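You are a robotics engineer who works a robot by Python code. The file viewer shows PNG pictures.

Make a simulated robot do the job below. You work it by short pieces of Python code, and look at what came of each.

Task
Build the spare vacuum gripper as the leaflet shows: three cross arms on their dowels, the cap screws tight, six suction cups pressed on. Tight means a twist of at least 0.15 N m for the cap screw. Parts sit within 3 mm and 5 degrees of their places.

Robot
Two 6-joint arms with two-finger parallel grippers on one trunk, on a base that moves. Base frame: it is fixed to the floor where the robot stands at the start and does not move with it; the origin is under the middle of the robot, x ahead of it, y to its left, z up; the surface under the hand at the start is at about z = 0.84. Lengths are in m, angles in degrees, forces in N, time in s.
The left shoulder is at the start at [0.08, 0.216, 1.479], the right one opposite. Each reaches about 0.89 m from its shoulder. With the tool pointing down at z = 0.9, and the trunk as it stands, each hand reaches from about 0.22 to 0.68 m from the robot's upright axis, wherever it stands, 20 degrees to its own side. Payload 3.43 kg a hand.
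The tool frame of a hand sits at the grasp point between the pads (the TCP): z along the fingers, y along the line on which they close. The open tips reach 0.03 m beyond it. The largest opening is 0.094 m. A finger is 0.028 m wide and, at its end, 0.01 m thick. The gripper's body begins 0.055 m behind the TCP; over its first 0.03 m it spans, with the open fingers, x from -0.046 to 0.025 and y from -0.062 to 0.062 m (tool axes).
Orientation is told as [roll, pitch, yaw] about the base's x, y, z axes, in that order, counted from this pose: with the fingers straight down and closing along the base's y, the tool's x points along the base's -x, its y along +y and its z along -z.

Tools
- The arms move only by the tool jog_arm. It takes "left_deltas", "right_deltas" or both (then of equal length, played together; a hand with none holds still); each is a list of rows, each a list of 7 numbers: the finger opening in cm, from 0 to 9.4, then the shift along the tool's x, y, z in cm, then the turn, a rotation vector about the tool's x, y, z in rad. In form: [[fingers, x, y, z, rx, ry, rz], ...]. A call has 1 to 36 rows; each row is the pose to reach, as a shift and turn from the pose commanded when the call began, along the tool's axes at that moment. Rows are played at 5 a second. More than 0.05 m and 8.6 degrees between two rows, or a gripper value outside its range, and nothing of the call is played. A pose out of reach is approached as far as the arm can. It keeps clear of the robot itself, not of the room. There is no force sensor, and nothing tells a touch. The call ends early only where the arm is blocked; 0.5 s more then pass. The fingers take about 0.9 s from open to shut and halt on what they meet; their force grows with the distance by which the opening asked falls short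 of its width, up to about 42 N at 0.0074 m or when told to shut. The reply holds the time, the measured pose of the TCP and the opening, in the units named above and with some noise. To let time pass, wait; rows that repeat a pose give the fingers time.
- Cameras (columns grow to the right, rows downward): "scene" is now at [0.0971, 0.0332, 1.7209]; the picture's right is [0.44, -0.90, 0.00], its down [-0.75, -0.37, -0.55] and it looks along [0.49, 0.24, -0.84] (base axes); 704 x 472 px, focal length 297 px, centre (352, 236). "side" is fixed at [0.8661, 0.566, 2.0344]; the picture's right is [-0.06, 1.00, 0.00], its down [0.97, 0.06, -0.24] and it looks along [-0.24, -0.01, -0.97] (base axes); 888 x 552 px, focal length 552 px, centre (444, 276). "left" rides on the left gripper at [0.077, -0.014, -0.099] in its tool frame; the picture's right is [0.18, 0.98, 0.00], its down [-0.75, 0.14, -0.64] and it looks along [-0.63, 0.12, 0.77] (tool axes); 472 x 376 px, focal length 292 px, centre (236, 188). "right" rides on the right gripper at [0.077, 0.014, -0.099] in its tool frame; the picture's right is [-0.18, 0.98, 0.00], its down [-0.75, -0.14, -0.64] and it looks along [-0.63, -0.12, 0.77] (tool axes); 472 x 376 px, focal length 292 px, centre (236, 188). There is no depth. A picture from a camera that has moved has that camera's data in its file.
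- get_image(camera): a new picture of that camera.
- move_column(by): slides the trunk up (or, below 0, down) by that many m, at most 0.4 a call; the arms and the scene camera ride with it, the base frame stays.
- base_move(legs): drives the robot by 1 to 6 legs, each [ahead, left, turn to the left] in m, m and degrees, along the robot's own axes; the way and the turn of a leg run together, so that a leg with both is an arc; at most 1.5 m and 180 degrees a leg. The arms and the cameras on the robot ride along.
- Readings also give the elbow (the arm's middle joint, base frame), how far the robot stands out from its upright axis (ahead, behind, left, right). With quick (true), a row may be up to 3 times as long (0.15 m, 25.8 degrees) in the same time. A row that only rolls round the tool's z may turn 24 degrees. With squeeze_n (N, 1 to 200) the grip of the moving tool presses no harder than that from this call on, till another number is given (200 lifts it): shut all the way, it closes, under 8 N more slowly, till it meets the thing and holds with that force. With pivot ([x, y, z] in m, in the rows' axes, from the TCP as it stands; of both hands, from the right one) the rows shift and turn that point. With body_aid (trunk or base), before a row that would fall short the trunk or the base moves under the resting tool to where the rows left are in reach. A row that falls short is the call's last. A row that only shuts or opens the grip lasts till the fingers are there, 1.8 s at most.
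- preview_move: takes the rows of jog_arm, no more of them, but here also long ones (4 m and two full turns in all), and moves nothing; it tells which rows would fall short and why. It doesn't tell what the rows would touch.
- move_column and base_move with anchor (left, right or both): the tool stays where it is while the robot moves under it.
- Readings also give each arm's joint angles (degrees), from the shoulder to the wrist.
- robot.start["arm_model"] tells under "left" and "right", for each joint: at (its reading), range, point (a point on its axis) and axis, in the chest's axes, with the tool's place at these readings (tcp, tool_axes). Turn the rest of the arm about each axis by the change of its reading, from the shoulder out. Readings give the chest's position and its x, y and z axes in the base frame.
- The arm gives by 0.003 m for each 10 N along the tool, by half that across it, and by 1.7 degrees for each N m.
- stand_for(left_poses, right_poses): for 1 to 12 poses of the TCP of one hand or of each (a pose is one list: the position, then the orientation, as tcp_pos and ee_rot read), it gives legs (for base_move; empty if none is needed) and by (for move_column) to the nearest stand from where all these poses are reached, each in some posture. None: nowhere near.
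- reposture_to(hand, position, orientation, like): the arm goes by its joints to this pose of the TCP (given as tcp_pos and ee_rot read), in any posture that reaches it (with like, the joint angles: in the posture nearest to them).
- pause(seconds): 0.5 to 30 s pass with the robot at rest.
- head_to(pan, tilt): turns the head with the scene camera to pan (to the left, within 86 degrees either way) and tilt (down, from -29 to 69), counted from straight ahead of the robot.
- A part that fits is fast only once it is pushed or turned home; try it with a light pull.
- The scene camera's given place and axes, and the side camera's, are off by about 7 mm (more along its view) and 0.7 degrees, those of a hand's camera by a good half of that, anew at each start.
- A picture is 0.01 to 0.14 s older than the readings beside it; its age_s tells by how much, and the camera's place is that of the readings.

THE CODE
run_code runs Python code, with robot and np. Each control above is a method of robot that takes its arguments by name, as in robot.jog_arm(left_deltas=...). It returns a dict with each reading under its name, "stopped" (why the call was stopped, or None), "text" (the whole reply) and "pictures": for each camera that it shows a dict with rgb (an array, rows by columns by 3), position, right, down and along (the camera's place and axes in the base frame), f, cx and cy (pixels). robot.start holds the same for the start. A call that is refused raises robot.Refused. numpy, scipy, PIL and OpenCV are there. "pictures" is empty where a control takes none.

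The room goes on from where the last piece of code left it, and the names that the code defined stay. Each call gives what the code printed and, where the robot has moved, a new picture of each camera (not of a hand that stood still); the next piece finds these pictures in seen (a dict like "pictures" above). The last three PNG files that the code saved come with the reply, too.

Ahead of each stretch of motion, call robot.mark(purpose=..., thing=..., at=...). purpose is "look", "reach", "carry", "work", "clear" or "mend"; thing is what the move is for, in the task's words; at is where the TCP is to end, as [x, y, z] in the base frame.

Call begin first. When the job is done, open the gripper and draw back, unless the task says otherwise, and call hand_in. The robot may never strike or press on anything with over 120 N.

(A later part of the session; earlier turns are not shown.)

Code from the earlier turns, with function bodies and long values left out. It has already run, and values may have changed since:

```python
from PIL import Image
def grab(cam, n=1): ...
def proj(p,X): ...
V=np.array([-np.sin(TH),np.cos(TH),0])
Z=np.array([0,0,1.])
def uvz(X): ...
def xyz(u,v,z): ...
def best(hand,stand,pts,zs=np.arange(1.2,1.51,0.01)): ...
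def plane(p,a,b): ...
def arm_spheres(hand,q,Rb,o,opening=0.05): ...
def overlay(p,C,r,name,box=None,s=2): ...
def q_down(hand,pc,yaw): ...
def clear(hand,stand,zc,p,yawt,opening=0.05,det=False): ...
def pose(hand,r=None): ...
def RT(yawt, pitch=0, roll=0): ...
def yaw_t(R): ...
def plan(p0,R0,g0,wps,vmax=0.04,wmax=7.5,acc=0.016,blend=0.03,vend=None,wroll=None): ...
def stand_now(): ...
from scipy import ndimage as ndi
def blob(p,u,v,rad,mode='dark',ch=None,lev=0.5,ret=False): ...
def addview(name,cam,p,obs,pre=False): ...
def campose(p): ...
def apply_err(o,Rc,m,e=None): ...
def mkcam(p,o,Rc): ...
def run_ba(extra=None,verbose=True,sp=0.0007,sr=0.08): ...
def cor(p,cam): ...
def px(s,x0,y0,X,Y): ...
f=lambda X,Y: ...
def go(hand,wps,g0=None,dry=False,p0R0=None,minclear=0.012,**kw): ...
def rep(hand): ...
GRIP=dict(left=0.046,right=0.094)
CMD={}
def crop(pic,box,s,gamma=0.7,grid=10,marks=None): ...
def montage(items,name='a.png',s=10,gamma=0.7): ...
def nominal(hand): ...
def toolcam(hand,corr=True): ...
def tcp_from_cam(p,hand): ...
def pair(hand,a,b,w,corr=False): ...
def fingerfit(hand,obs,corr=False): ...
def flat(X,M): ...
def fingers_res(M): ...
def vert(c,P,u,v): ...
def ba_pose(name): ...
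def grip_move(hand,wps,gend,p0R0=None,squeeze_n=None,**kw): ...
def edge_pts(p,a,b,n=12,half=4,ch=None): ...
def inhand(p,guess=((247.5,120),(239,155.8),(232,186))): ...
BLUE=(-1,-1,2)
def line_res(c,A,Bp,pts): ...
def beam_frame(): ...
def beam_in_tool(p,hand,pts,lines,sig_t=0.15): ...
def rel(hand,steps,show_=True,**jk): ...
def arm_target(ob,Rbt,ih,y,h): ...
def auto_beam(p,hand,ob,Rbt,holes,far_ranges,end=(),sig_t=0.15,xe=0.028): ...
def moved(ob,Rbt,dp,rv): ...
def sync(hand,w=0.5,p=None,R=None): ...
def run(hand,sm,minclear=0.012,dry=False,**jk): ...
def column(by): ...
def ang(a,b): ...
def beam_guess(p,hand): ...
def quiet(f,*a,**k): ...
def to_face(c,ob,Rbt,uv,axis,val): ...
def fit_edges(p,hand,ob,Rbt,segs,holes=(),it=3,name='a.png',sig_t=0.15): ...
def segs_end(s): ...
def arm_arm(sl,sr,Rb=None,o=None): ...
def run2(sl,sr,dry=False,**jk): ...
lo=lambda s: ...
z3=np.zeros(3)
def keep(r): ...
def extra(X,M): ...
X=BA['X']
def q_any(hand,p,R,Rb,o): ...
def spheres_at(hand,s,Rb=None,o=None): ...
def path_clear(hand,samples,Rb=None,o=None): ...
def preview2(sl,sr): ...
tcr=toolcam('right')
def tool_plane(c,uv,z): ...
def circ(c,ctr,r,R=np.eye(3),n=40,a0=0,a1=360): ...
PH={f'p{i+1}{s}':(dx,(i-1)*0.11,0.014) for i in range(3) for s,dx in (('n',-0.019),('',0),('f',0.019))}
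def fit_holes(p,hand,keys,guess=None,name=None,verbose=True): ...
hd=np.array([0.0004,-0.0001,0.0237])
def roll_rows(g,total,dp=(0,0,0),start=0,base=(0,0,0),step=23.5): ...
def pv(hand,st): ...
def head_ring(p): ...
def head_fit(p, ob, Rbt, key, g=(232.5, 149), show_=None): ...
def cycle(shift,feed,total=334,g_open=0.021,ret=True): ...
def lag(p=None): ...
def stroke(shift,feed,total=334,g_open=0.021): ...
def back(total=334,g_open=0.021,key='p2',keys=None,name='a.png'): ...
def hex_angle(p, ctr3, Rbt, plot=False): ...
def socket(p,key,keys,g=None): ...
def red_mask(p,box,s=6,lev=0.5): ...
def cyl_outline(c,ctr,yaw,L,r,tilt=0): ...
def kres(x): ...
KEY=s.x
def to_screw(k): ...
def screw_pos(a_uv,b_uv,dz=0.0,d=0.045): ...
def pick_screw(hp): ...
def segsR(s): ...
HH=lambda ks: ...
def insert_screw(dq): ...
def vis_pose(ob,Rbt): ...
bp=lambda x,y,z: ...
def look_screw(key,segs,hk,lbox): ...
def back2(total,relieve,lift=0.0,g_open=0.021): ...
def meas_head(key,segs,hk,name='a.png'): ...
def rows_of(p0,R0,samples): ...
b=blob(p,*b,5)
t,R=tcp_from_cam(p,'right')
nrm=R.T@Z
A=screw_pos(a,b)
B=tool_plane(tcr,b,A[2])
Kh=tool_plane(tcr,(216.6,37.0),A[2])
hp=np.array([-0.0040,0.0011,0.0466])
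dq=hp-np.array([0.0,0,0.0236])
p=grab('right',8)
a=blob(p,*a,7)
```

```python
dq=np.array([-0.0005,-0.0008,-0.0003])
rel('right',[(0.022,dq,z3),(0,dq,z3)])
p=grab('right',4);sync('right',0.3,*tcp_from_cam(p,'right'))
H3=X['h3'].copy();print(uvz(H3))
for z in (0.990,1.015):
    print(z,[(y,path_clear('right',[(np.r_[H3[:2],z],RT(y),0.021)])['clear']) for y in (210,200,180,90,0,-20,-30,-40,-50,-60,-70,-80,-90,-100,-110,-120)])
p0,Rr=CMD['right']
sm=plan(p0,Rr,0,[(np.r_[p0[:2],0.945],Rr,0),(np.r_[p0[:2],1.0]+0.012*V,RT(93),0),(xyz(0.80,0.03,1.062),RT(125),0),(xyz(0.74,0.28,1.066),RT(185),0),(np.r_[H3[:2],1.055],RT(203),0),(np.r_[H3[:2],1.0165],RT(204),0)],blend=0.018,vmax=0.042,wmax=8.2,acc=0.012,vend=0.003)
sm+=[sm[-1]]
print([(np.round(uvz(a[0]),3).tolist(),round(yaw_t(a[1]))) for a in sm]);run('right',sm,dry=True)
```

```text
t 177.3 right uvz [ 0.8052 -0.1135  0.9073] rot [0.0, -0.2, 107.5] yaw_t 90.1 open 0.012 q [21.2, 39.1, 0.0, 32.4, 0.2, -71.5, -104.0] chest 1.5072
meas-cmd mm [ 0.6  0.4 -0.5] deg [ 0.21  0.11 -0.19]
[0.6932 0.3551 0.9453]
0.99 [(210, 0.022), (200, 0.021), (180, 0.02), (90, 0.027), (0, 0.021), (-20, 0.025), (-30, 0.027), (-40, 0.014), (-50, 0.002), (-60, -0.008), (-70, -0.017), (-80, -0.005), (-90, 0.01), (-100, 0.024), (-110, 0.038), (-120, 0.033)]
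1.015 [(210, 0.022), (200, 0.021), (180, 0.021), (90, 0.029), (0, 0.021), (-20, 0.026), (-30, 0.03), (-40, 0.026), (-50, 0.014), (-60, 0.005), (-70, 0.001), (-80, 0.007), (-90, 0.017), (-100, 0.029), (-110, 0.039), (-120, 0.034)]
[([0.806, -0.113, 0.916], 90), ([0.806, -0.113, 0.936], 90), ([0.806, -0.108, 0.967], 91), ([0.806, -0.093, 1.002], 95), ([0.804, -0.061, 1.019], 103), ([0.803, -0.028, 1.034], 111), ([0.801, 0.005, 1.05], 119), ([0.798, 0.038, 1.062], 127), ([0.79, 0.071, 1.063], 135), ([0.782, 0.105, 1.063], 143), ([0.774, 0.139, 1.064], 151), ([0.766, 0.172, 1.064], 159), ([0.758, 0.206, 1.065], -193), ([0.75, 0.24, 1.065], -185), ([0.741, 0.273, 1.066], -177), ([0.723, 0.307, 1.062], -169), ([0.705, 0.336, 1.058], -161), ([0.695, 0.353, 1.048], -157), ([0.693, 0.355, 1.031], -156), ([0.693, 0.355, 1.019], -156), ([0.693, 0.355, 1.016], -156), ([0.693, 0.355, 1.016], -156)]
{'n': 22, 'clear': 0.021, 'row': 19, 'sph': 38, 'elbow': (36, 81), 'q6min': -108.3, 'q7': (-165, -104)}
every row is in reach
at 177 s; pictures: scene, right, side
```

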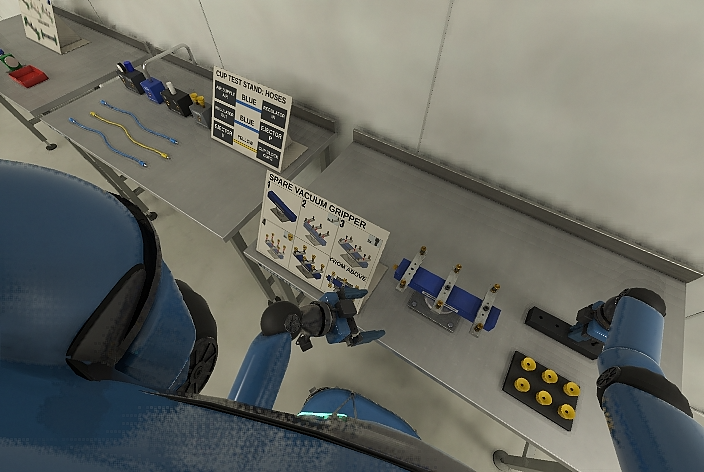

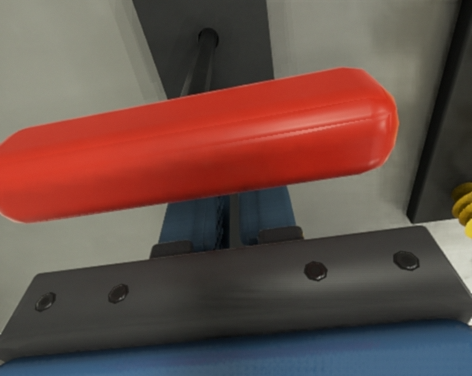

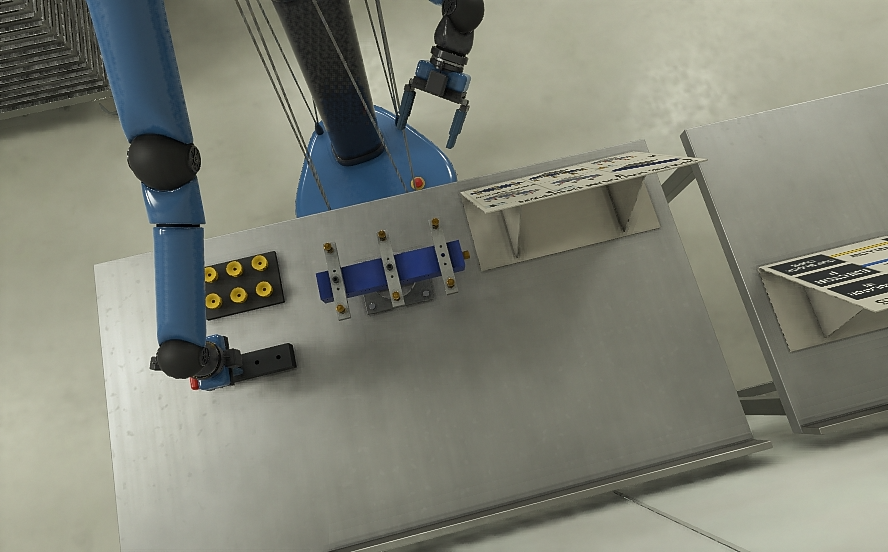

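```python
sl=(CMD['left'][0],CMD['left'][1],GRIP['left'])
dd=min(arm_arm(sl,a) for a in sm[8:]);dd2=min(arm_arm(sl,(np.r_[H3[:2],0.99],RT(y),0.021)) for y in range(-40,210,20));print(dd,dd2)
assert min(dd,dd2)>0.02
robot.mark(purpose='carry',thing='third cap screw',at=list(np.r_[H3[:2],0.997]))
run('right',sm)
p=grab('right',8);lv=grab('left',10)
ob,Rbt=beam_guess(p,'right')
Image.fromarray(crop(p,(0,0,472,280),3,0.8,20,[proj(tcr,ob+Rbt@np.array(PH[k])) for k in PH])).save('a.png')
montage([(lv,(295,65,360,150))],'b.png',s=12,gamma=0.7)
```

```text
0.11453467785474145 0.07993976019274049
{'n': 22, 'clear': 0.021, 'row': 19, 'sph': 38, 'elbow': (36, 81), 'q6min': -108.3, 'q7': (-165, -104)}
t 181.8 right uvz [0.6925 0.3535 1.0153] rot [0.2, 0.0, -138.6] yaw_t -156.0 open 0.012 q [-31.6, 30.6, 0.0, 67.2, -0.2, -97.8, -164.9] chest 1.5072
at 182 s; pictures: scene, right, side, a.png, b.png
```

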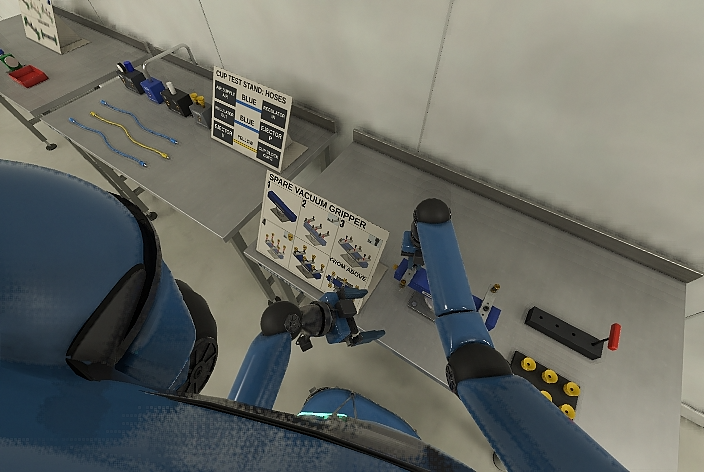

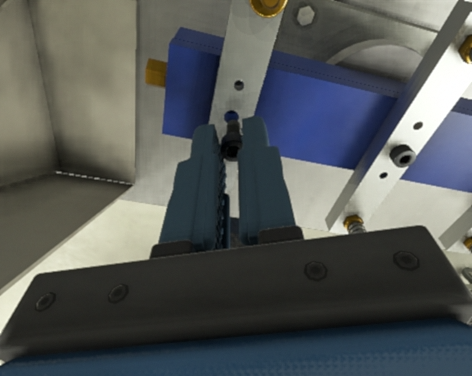

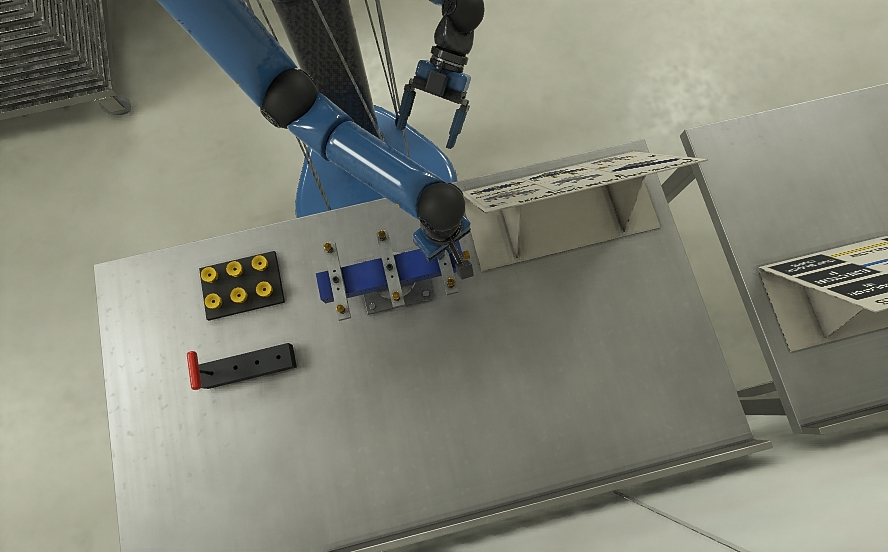

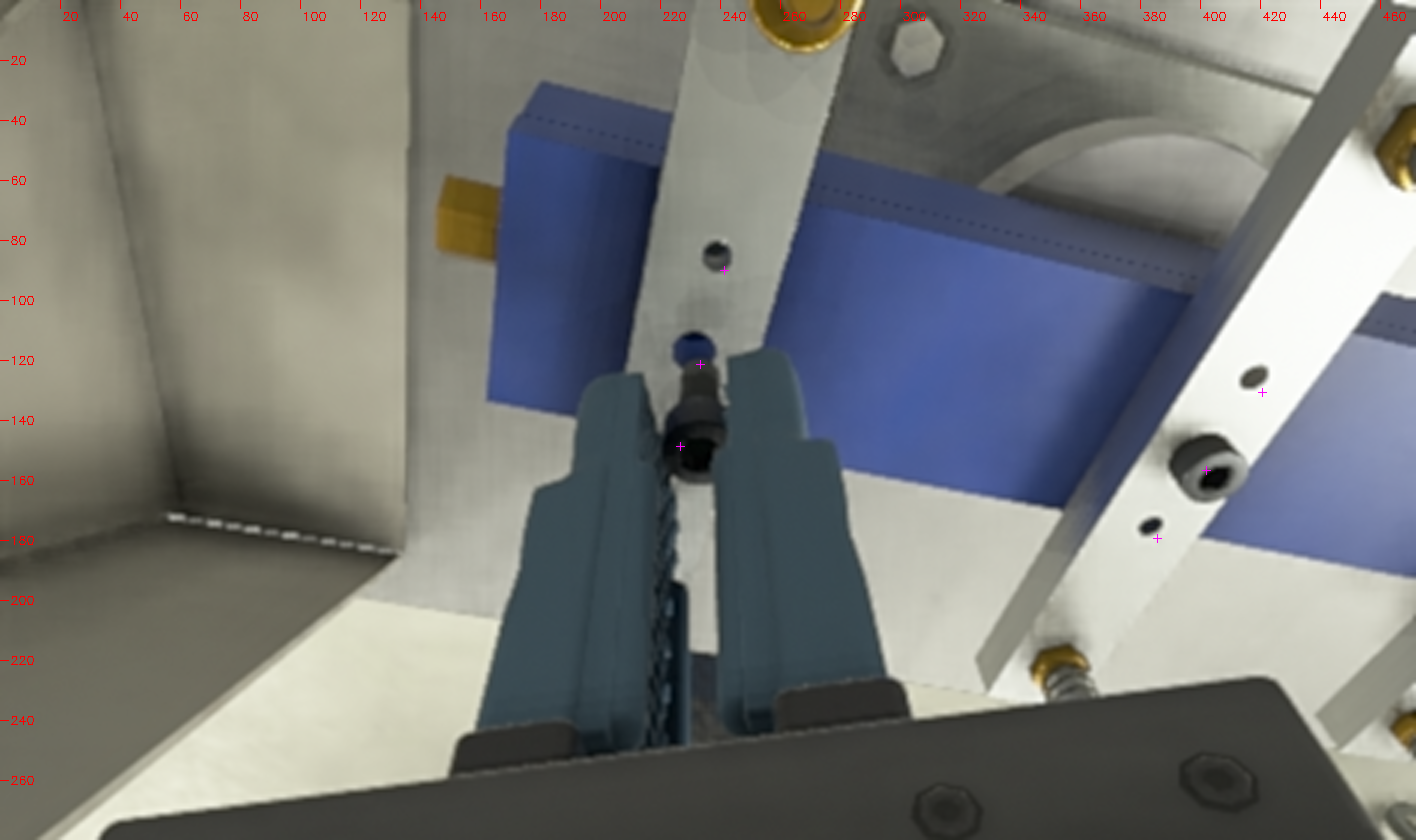

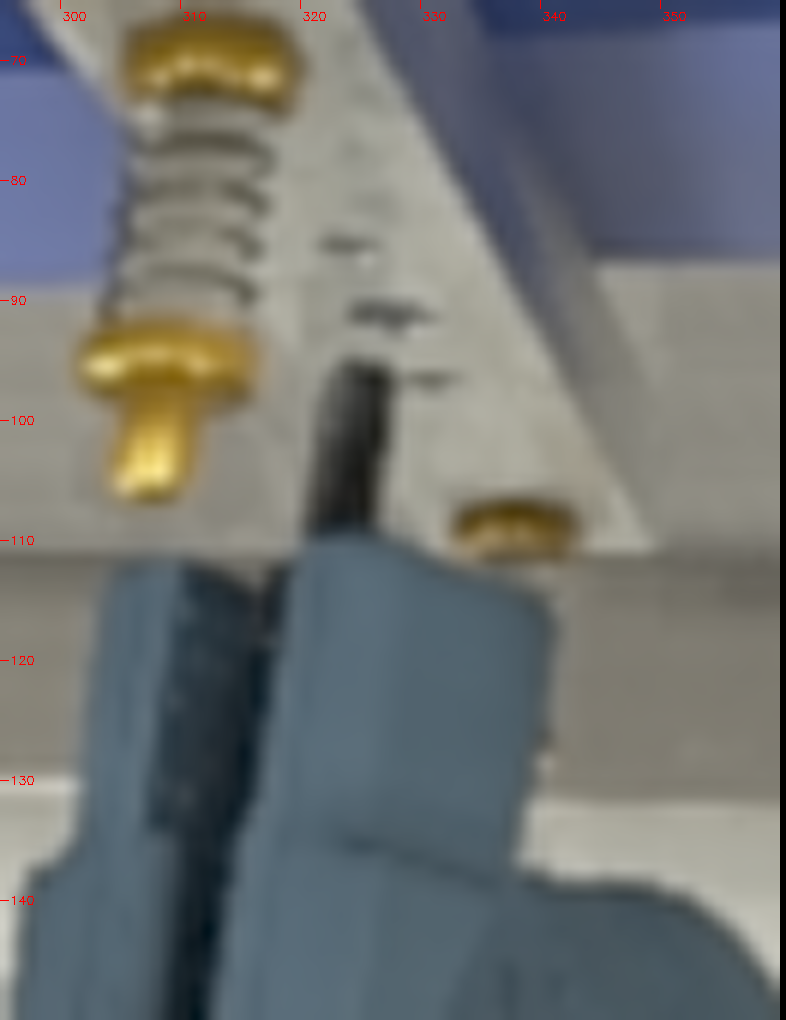

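```python
SG3=[((-0.028,0.075,0),(-0.028,0.03,0),BLUE,0.15),((-0.024,0.15,0),(-0.012,0.15,0),BLUE,0.2),((0.014,0.15,0),(0.025,0.15,0),BLUE,0.2),((0.028,0.147,-0.04),(0.028,0.13,-0.04),BLUE,0.35),((0.028,0.082,-0.04),(0.028,0.058,-0.04),BLUE,0.35),((-0.028,0.147,0),(-0.028,0.137,0),BLUE,0.25)]
def seedfit(p,seeds):
    pts=[(np.array(PH[k]),blob(p,*blob(p,*q,r),r),0.3) for k,(q,r) in seeds.items()]
    return quiet(beam_in_tool,p,'right',pts,[])
g0=seedfit(p,{'p3f':((239,85.5),5.5),'p2f':((417.8,125.6),5),'p2n':((383.5,175.3),4.5)})
for hk in (['p2n','p2f'],['p2n','p2f','p3f']):
    ob,Rbt=fit_edges(p,'right',*g0,SG3,HH(hk),it=4,name='c.png');Hh=ob+Rbt@PH['p3'];print(Hh*1e3,Rbt[:,2])
montage([(p,(205,100,265,175),[circ(tcr,Hh,0.0040),circ(tcr,hd,0.0062),circ(tcr,hd+[0,0,0.0275],0.0032)])],'a.png',s=14,gamma=0.5)
```

```text
shift vs readings mm [ 2.42 -1.05  1.99] deg [-0.01 -0.09  0.18]
  res [[0.01, -0.21], [0.05, -0.09], [-0.49, -0.12, 0.0], [-0.0, 0.07, 0.17], [-0.45, -0.07, 0.2], [0.07, 0.03, 0.04], [-0.11, -0.11, -0.16], [0.18, 0.19, 0.21]]
[ 2.9477 -0.7344 56.5004] [ 0.0007  0.0015 -1.    ]
shift vs readings mm [ 2.35 -1.02  2.08] deg [ 0.11 -0.1   0.13]
  res [[0.02, -0.21], [0.1, -0.04], [-0.34, -0.14], [-0.45, -0.13, -0.0], [-0.01, 0.05, 0.13], [-0.53, -0.15, 0.1], [0.15, 0.1, 0.1], [-0.09, -0.1, -0.15], [0.11, 0.12, 0.15]]
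[ 2.9591 -0.6287 56.3439] [-0.0004  0.0034 -1.    ]
at 182 s; pictures: c.png, a.png
```

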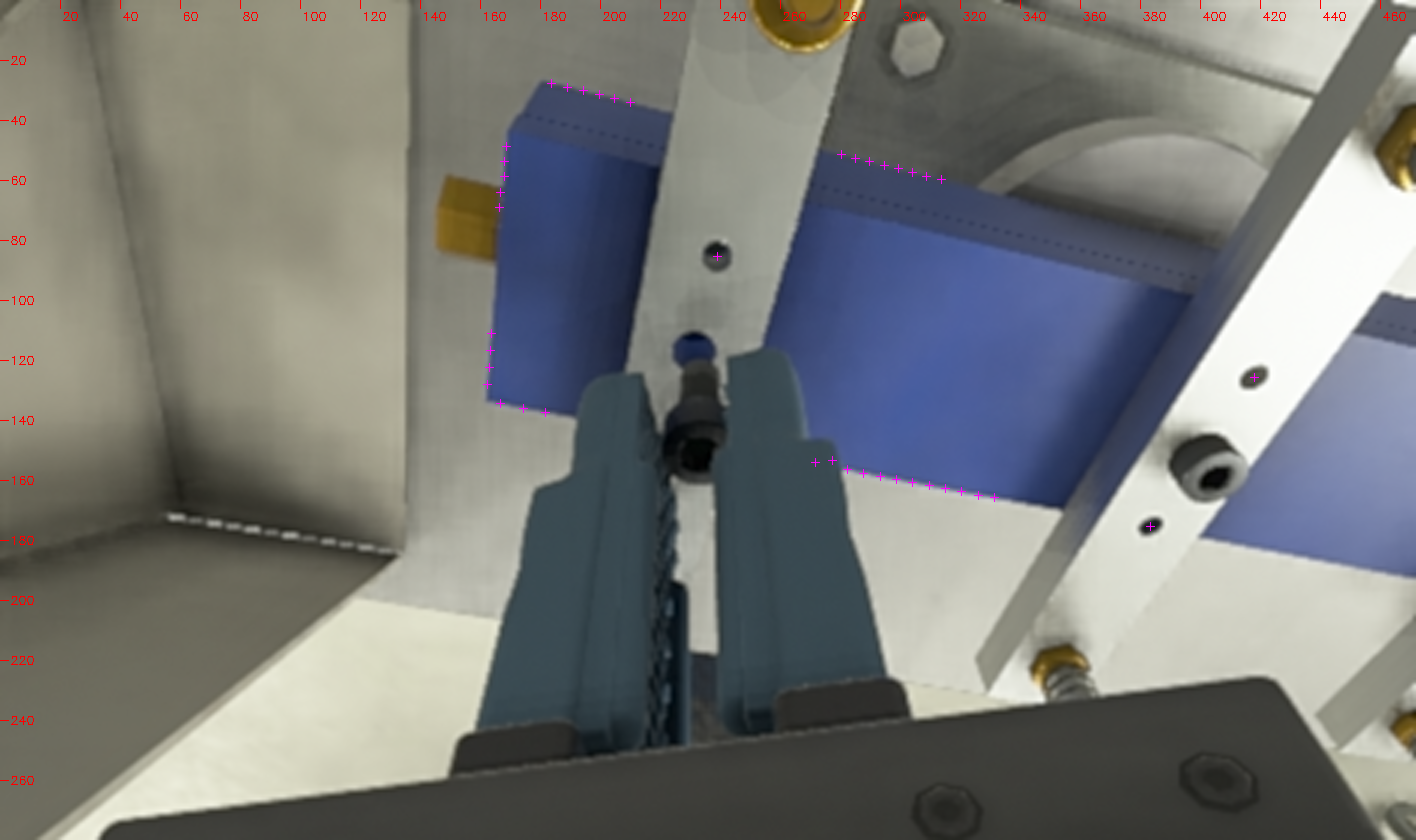

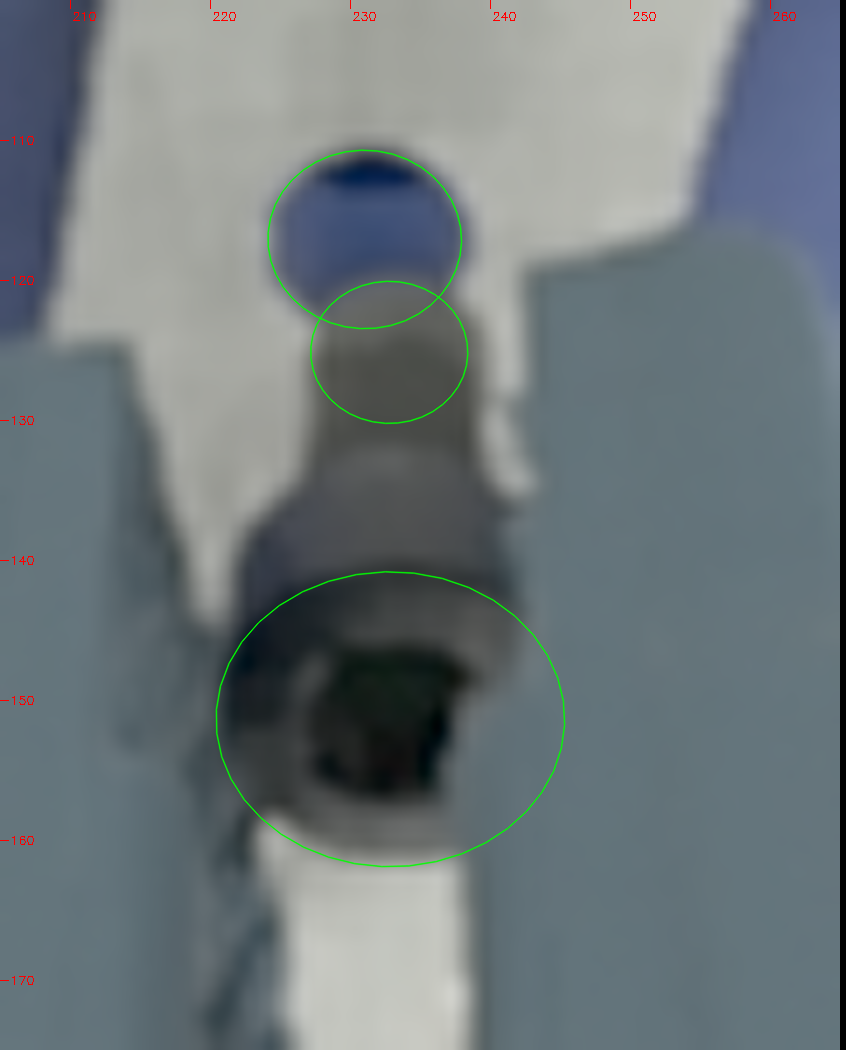

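```python
SG3[0]=((-0.028,0.063,0),(-0.028,0.028,0),BLUE,0.15)
def fit3(p,hk=('p2n','p2f','p3f'),name=None,d=None):
    g=beam_guess(p,'right');t,R=tcp_from_cam(p,'right')
    g=(g[0]+R.T@OFF,g[1])
    return fit_edges(p,'right',*g,SG3,HH(list(hk)),it=4,name=name)
t,R=tcp_from_cam(p,'right');OFF=R@(Hh-(lambda g:g[0]+g[1]@PH['p3'])(beam_guess(p,'right')));print(OFF)
s=np.array([0.0024,-0.0006,0])
rel('right',[(0,s*0.7+[0,0,0.001],z3),(0,s+[0,0,0.0026],z3),(0,s+[0,0,0.0032],z3),(0,s+[0,0,0.0032],z3)])
p=grab('right',8);lv=grab('left',10)
ob,Rbt=fit3(p);Hh=ob+Rbt@PH['p3'];print(Hh*1e3,Rbt[:,2])
montage([(p,(205,100,265,175),[circ(tcr,Hh,0.0040),circ(tcr,hd,0.0062),circ(tcr,hd+[0,0,0.0275],0.0032)]),(lv,(310,75,345,125))],'a.png',s=14,gamma=0.5)
```

```text
[ 0.0009  0.0022 -0.0019]
t 182.8 right uvz [0.6949 0.3567 1.0113] rot [0.2, 0.1, -138.6] yaw_t -156.0 open 0.012 q [-31.7, 31.2, 0.0, 65.8, -0.2, -96.9, -164.8] chest 1.5072
shift vs readings mm [ 1.31 -0.02  1.12] deg [ 0.11 -0.05  0.07]
  res [[0.08, -0.1], [0.11, 0.13], [-0.28, -0.09], [0.05, 0.03, -0.01], [-0.0, 0.09, 0.15], [-0.6, -0.13, 0.06], [0.02, 0.01, 0.01], [-0.2, -0.2, -0.3], [0.05, -0.0, -0.11]]
[-0.1748  0.7623 53.2245] [-0.     0.003 -1.   ]
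at 183 s; pictures: scene, right, side, a.png
```

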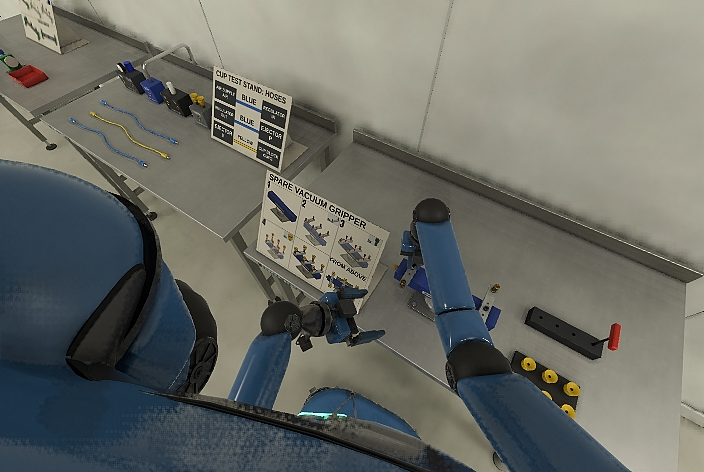

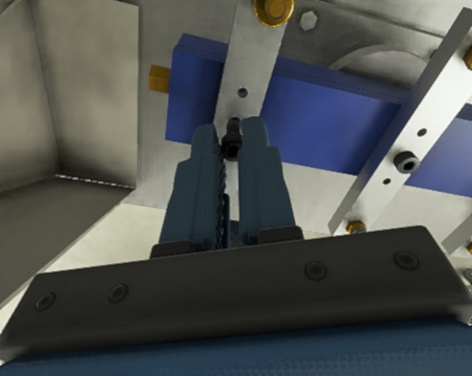

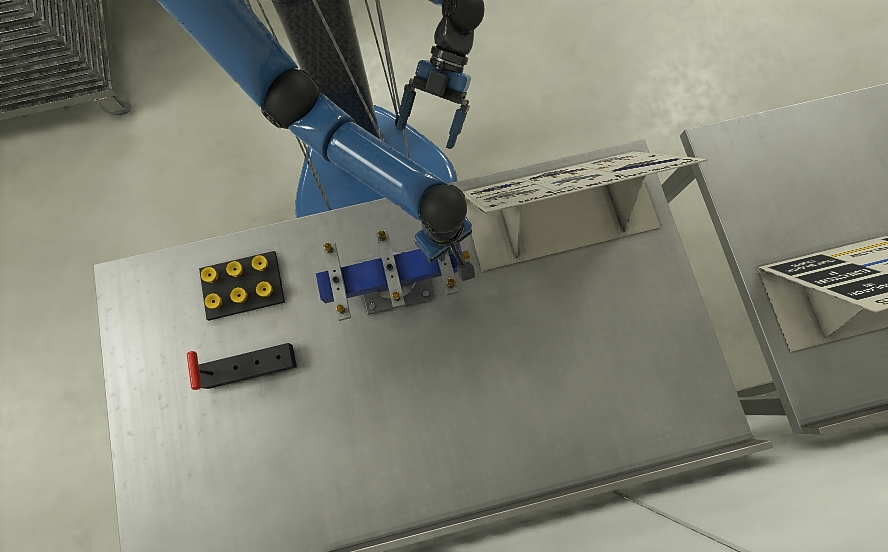

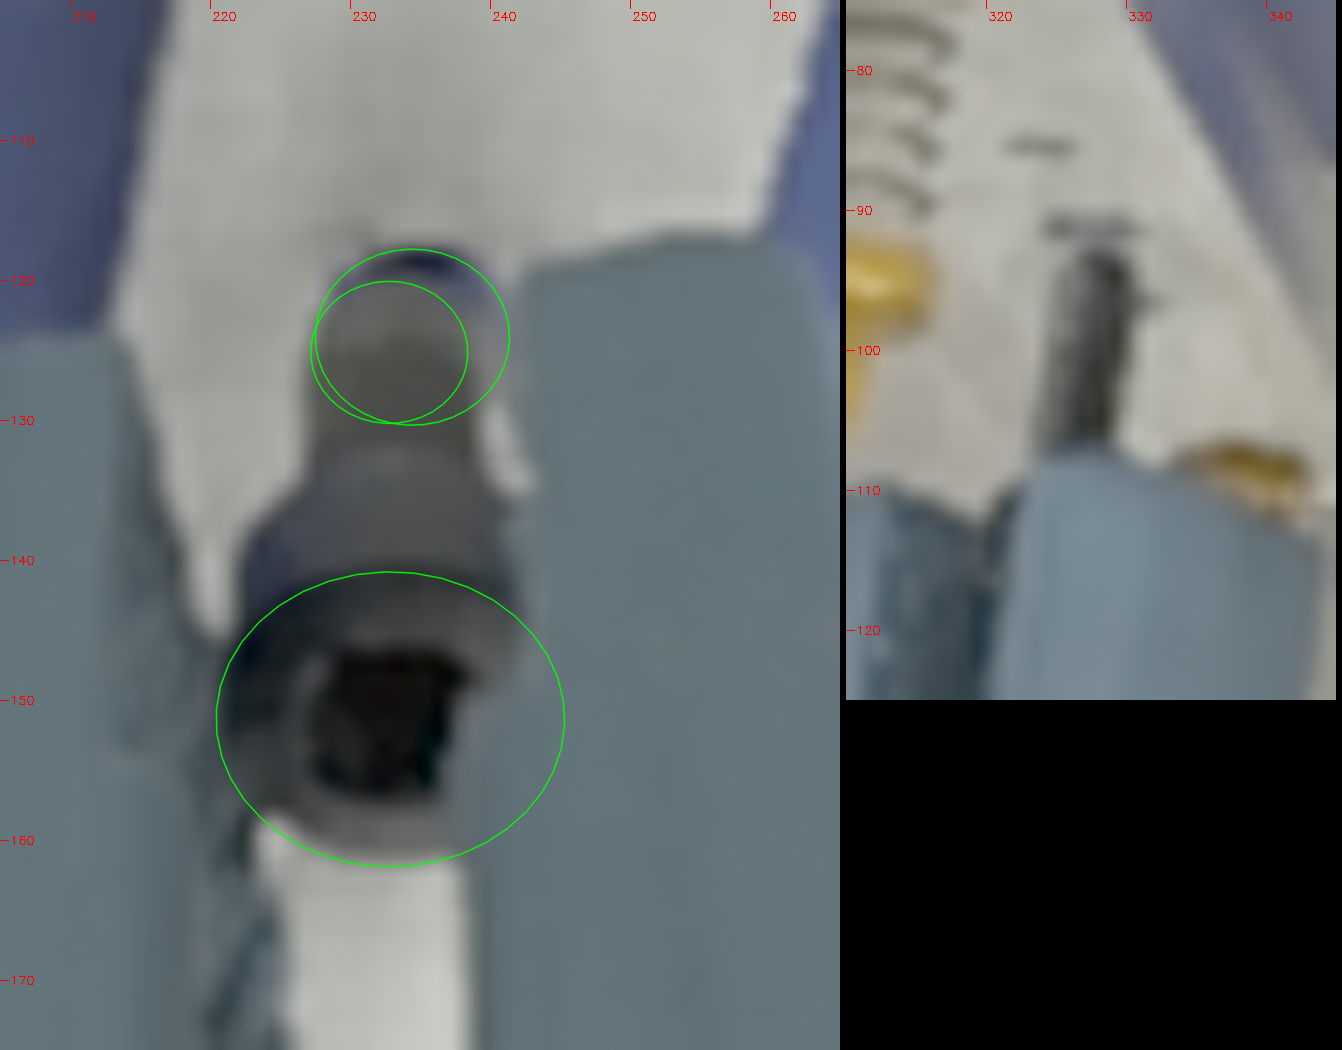

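```python
s=np.array([-0.0005,0.0005,0])
rel('right',[(0,s+[0,0,0.0006],z3),(0,s+[0,0,0.0014],z3),(0,s+[0,0,0.0028],z3),(0,s+[0,0,0.004],z3),(0,s+[0,0,0.004],z3)])
p=grab('right',8);lv=grab('left',10)
ob,Rbt=fit3(p);Hh=ob+Rbt@PH['p3'];print(Hh*1e3,Rbt[:,2])
montage([(p,(205,100,265,175),[circ(tcr,Hh,0.0040),circ(tcr,hd,0.0062),circ(tcr,hd+[0,0,0.0275],0.0032)]),(lv,(310,75,345,125))],'a.png',s=14,gamma=0.5)
```

```text
t 184.1 right uvz [0.6944 0.3548 1.0075] rot [0.2, 0.0, -138.6] yaw_t -156.0 open 0.012 q [-31.6, 31.1, 0.0, 65.2, -0.2, -96.2, -164.9] chest 1.5072
shift vs readings mm [ 1.62 -0.87  1.5 ] deg [ 0.12 -0.08  0.02]
  res [[0.06, -0.06], [0.14, 0.06], [-0.3, -0.08], [0.07, 0.03, -0.0], [0.08, 0.12, 0.12], [-0.52, -0.16, 0.14], [0.02, 0.0, -0.03], [-0.23, -0.22, -0.22], [0.01, -0.0, -0.08]]
[ 0.2663 -0.3096 49.1336] [-0.     0.004 -1.   ]
at 184 s; pictures: scene, right, side, a.png
```

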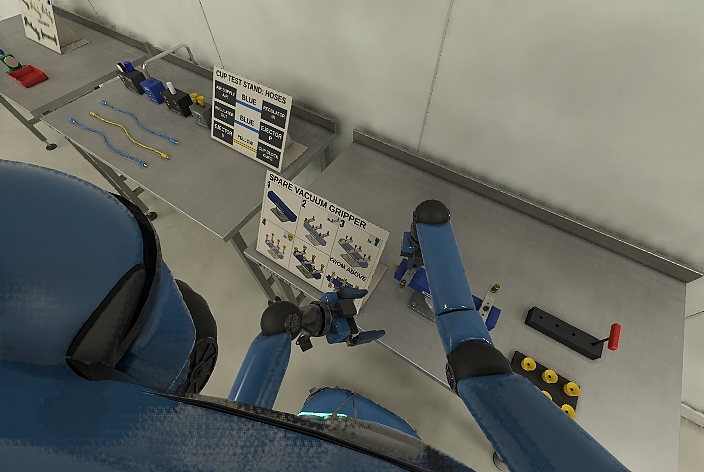

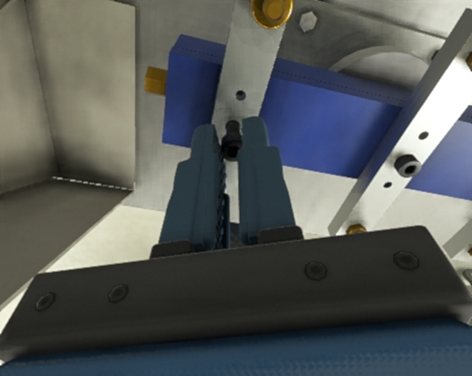

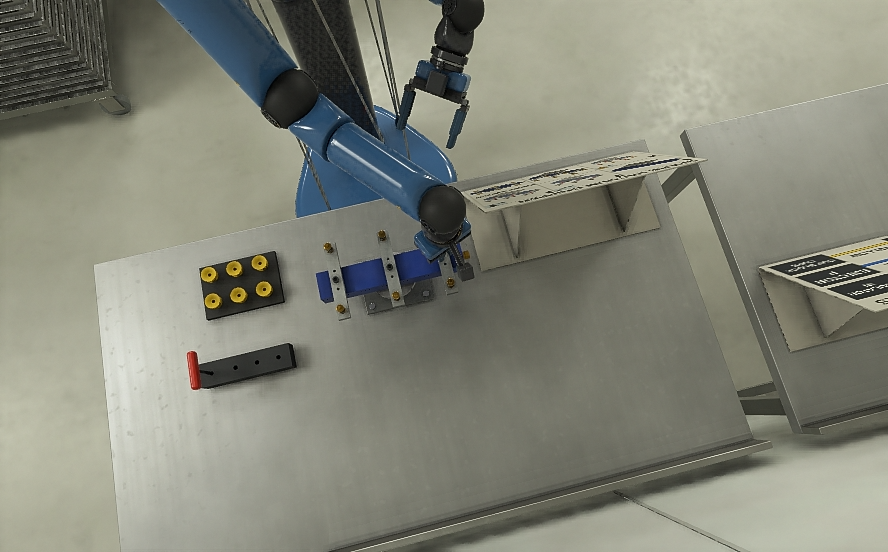

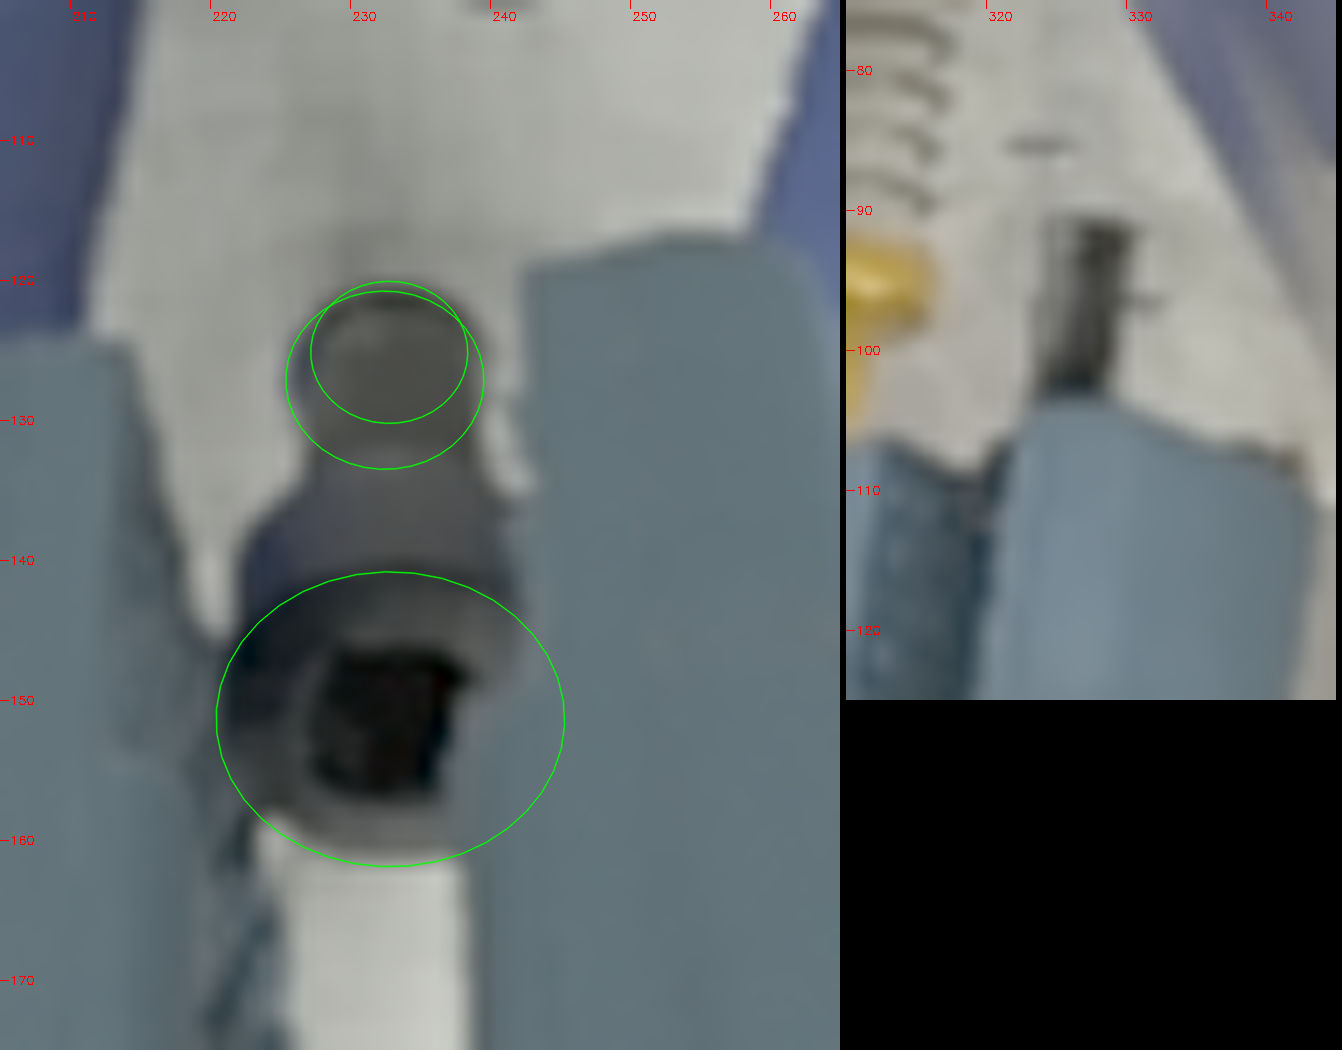

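```python
s=np.array([-0.0001,-0.0001,0])
rel('right',[(0,s+[0,0,0.002],z3),(0,s+[0,0,0.0055],z3),(0,s+[0,0,0.009],z3),(0,s+[0,0,0.0115],z3),(0,s+[0,0,0.0127],z3),(0,s+[0,0,0.0127],z3)])
p=grab('right',8)
ob,Rbt=fit3(p,name='c.png');Hh=ob+Rbt@PH['p3'];print(Hh*1e3,Rbt[:,2])
montage([(p,(205,100,265,175),[circ(tcr,Hh,0.0040),circ(tcr,hd,0.0062)])],'a.png',s=10,gamma=0.5)
```

```text
t 185.4 right uvz [0.6943 0.3545 0.9955] rot [0.1, 0.0, -138.6] yaw_t -156.0 open 0.012 q [-31.5, 31.1, 0.0, 63.0, -0.1, -94.1, -165.0] chest 1.5049
shift vs readings mm [ 1.68 -0.37  0.31] deg [ 0.19 -0.03 -0.05]
  res [[0.1, -0.08], [0.19, 0.05], [-0.5, 0.07], [0.12, 0.04, -0.08], [0.27, 0.22, 0.15], [-0.77, -0.28, 0.18], [0.05, 0.02, 0.01], [-0.24, -0.22, -0.33], [-0.01, 0.04, -0.0]]
[ 0.3192  0.0089 37.3654] [ 0.0011  0.0036 -1.    ]
at 185 s; pictures: scene, right, side, c.png, a.png
```

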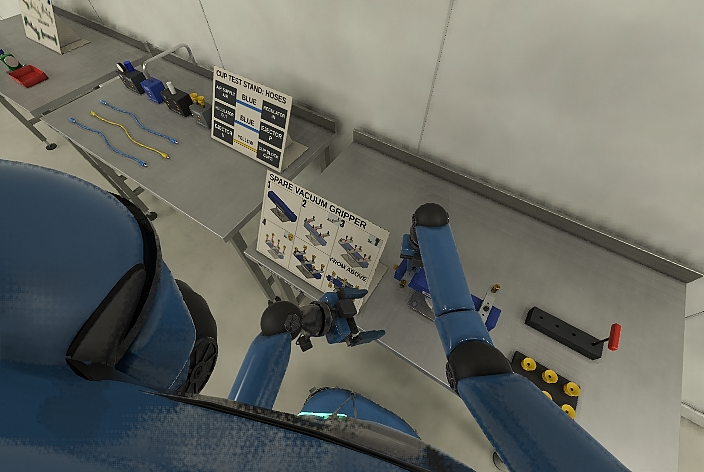

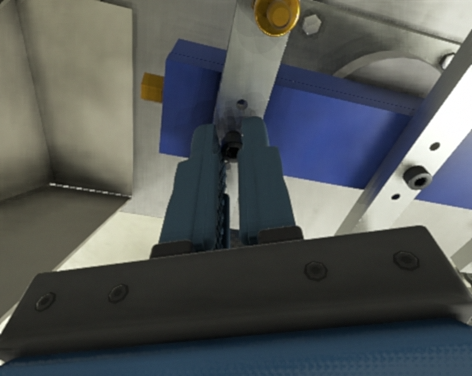

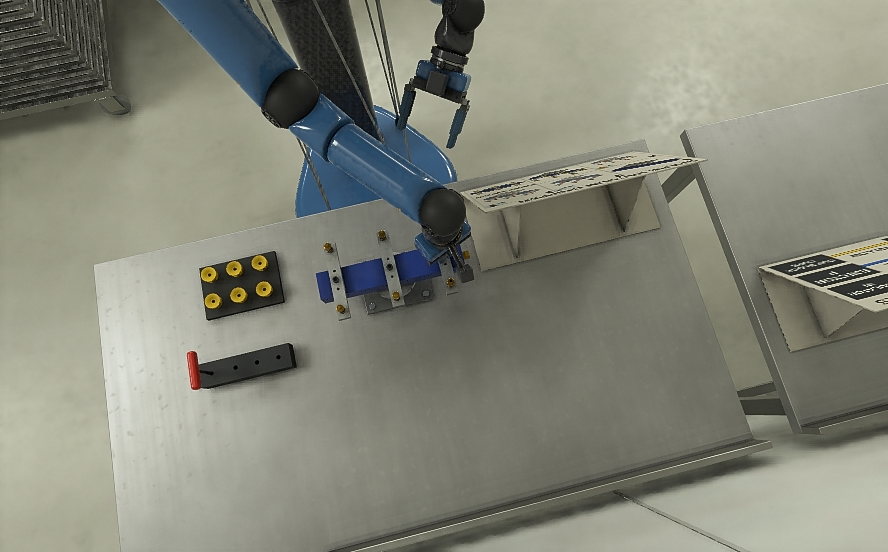

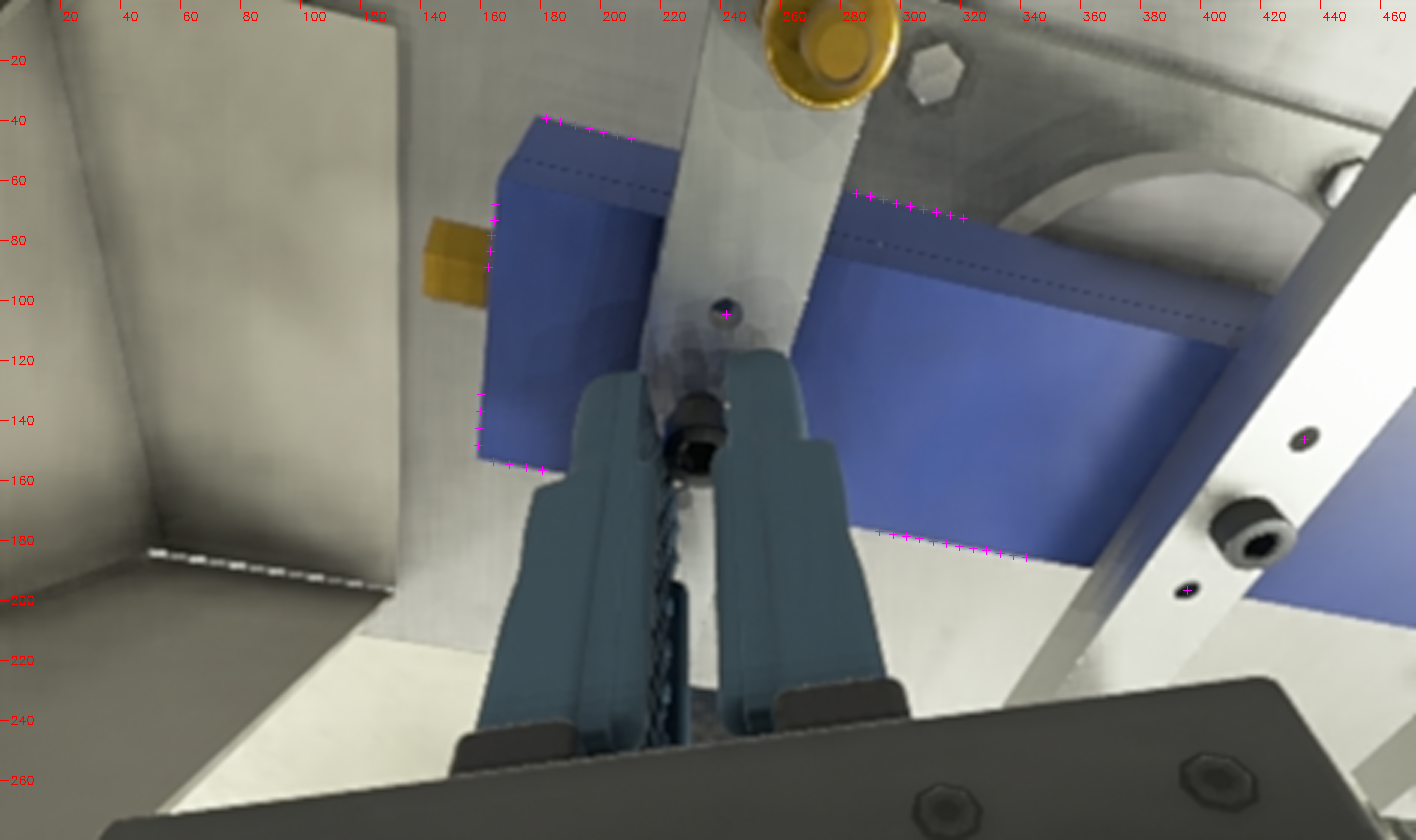

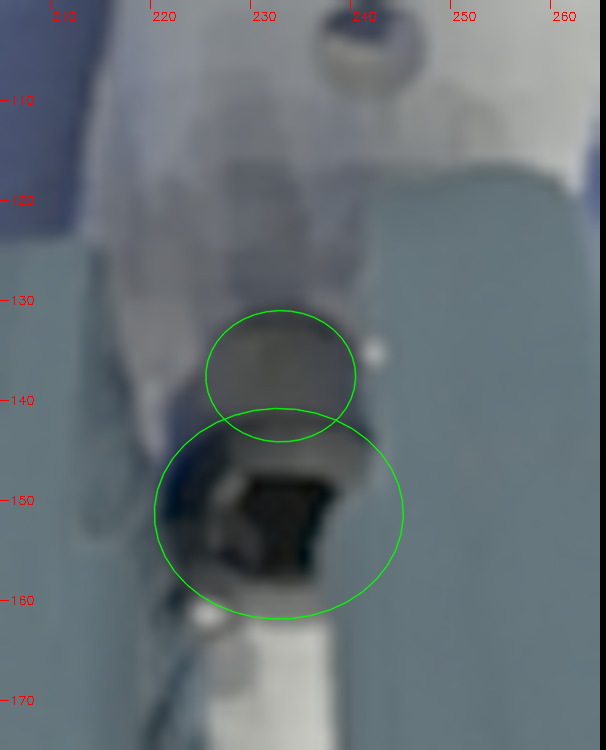

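```python
robot.mark(purpose='work',thing='third cap screw',at=list(np.r_[H3[:2],0.993]))
st=[(0,np.array([0,0,0.0007]),z3)]+roll_rows(0,236,(0,0,0.0008),base=(0,0,0.0007))
rel('right',st+[st[-1]])
p=grab('right',4);print('lag',lag(p));sd=grab('side',3);sc=grab('scene',3)
montage([(sd,(400,160,540,300)),(sc,(330,180,470,320))],'b.png',s=5)
back2(236,0.0013,0.0)
def meas3(name='a.png'):
    p=grab('right',6);ob,Rbt=fit3(p,hk=('p2n','p2f'));Hh=ob+Rbt@PH['p3']
    g=min([proj(tcr,Hh+Rbt[:,2]*x) for x in np.linspace(0.008,0.014,7)],key=lambda q:ndi.gaussian_filter(p['rgb'].mean(2),2)[int(q[1]),int(q[0])])
    hh,Hh=head_fit(p,ob,Rbt,'p3',g=g,show_=name);print('hex',hex_angle(p,Hh+Rbt[:,2]*hh,Rbt));return p,hh,Hh
p,hh,Hh=meas3()
```

```text
t 188.4 right uvz [0.6921 0.3556 0.994 ] rot [0.0, -0.2, -14.7] yaw_t -32.1 open 0.0119 q [-31.6, 31.1, 0.0, 62.7, -0.2, -93.7, 71.3] chest 1.5049
lag [-0.1  -0.22]
q7 -165.2 t 191.8
shift vs readings mm [2.01 0.52 1.08] deg [-0.05 -0.12  0.12]
  res [[0.1, -0.28], [0.04, 0.01], [-2.22, -0.07, 0.08], [0.06, 0.17, 0.22], [-0.47, -0.13, 0.12], [-0.03, -0.05, -0.05], [-0.16, -0.15, -0.32], [0.14, 0.14, 0.04]]
socket px [232.37 150.9 ] top height mm 12.1 miss px 0.26 hole in tool [ 0.57 -0.19 36.3 ]
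hex (np.float64(51.9421591356893), np.float64(0.4354044007915336))
at 192 s; pictures: scene, right, side, b.png, a.png
```

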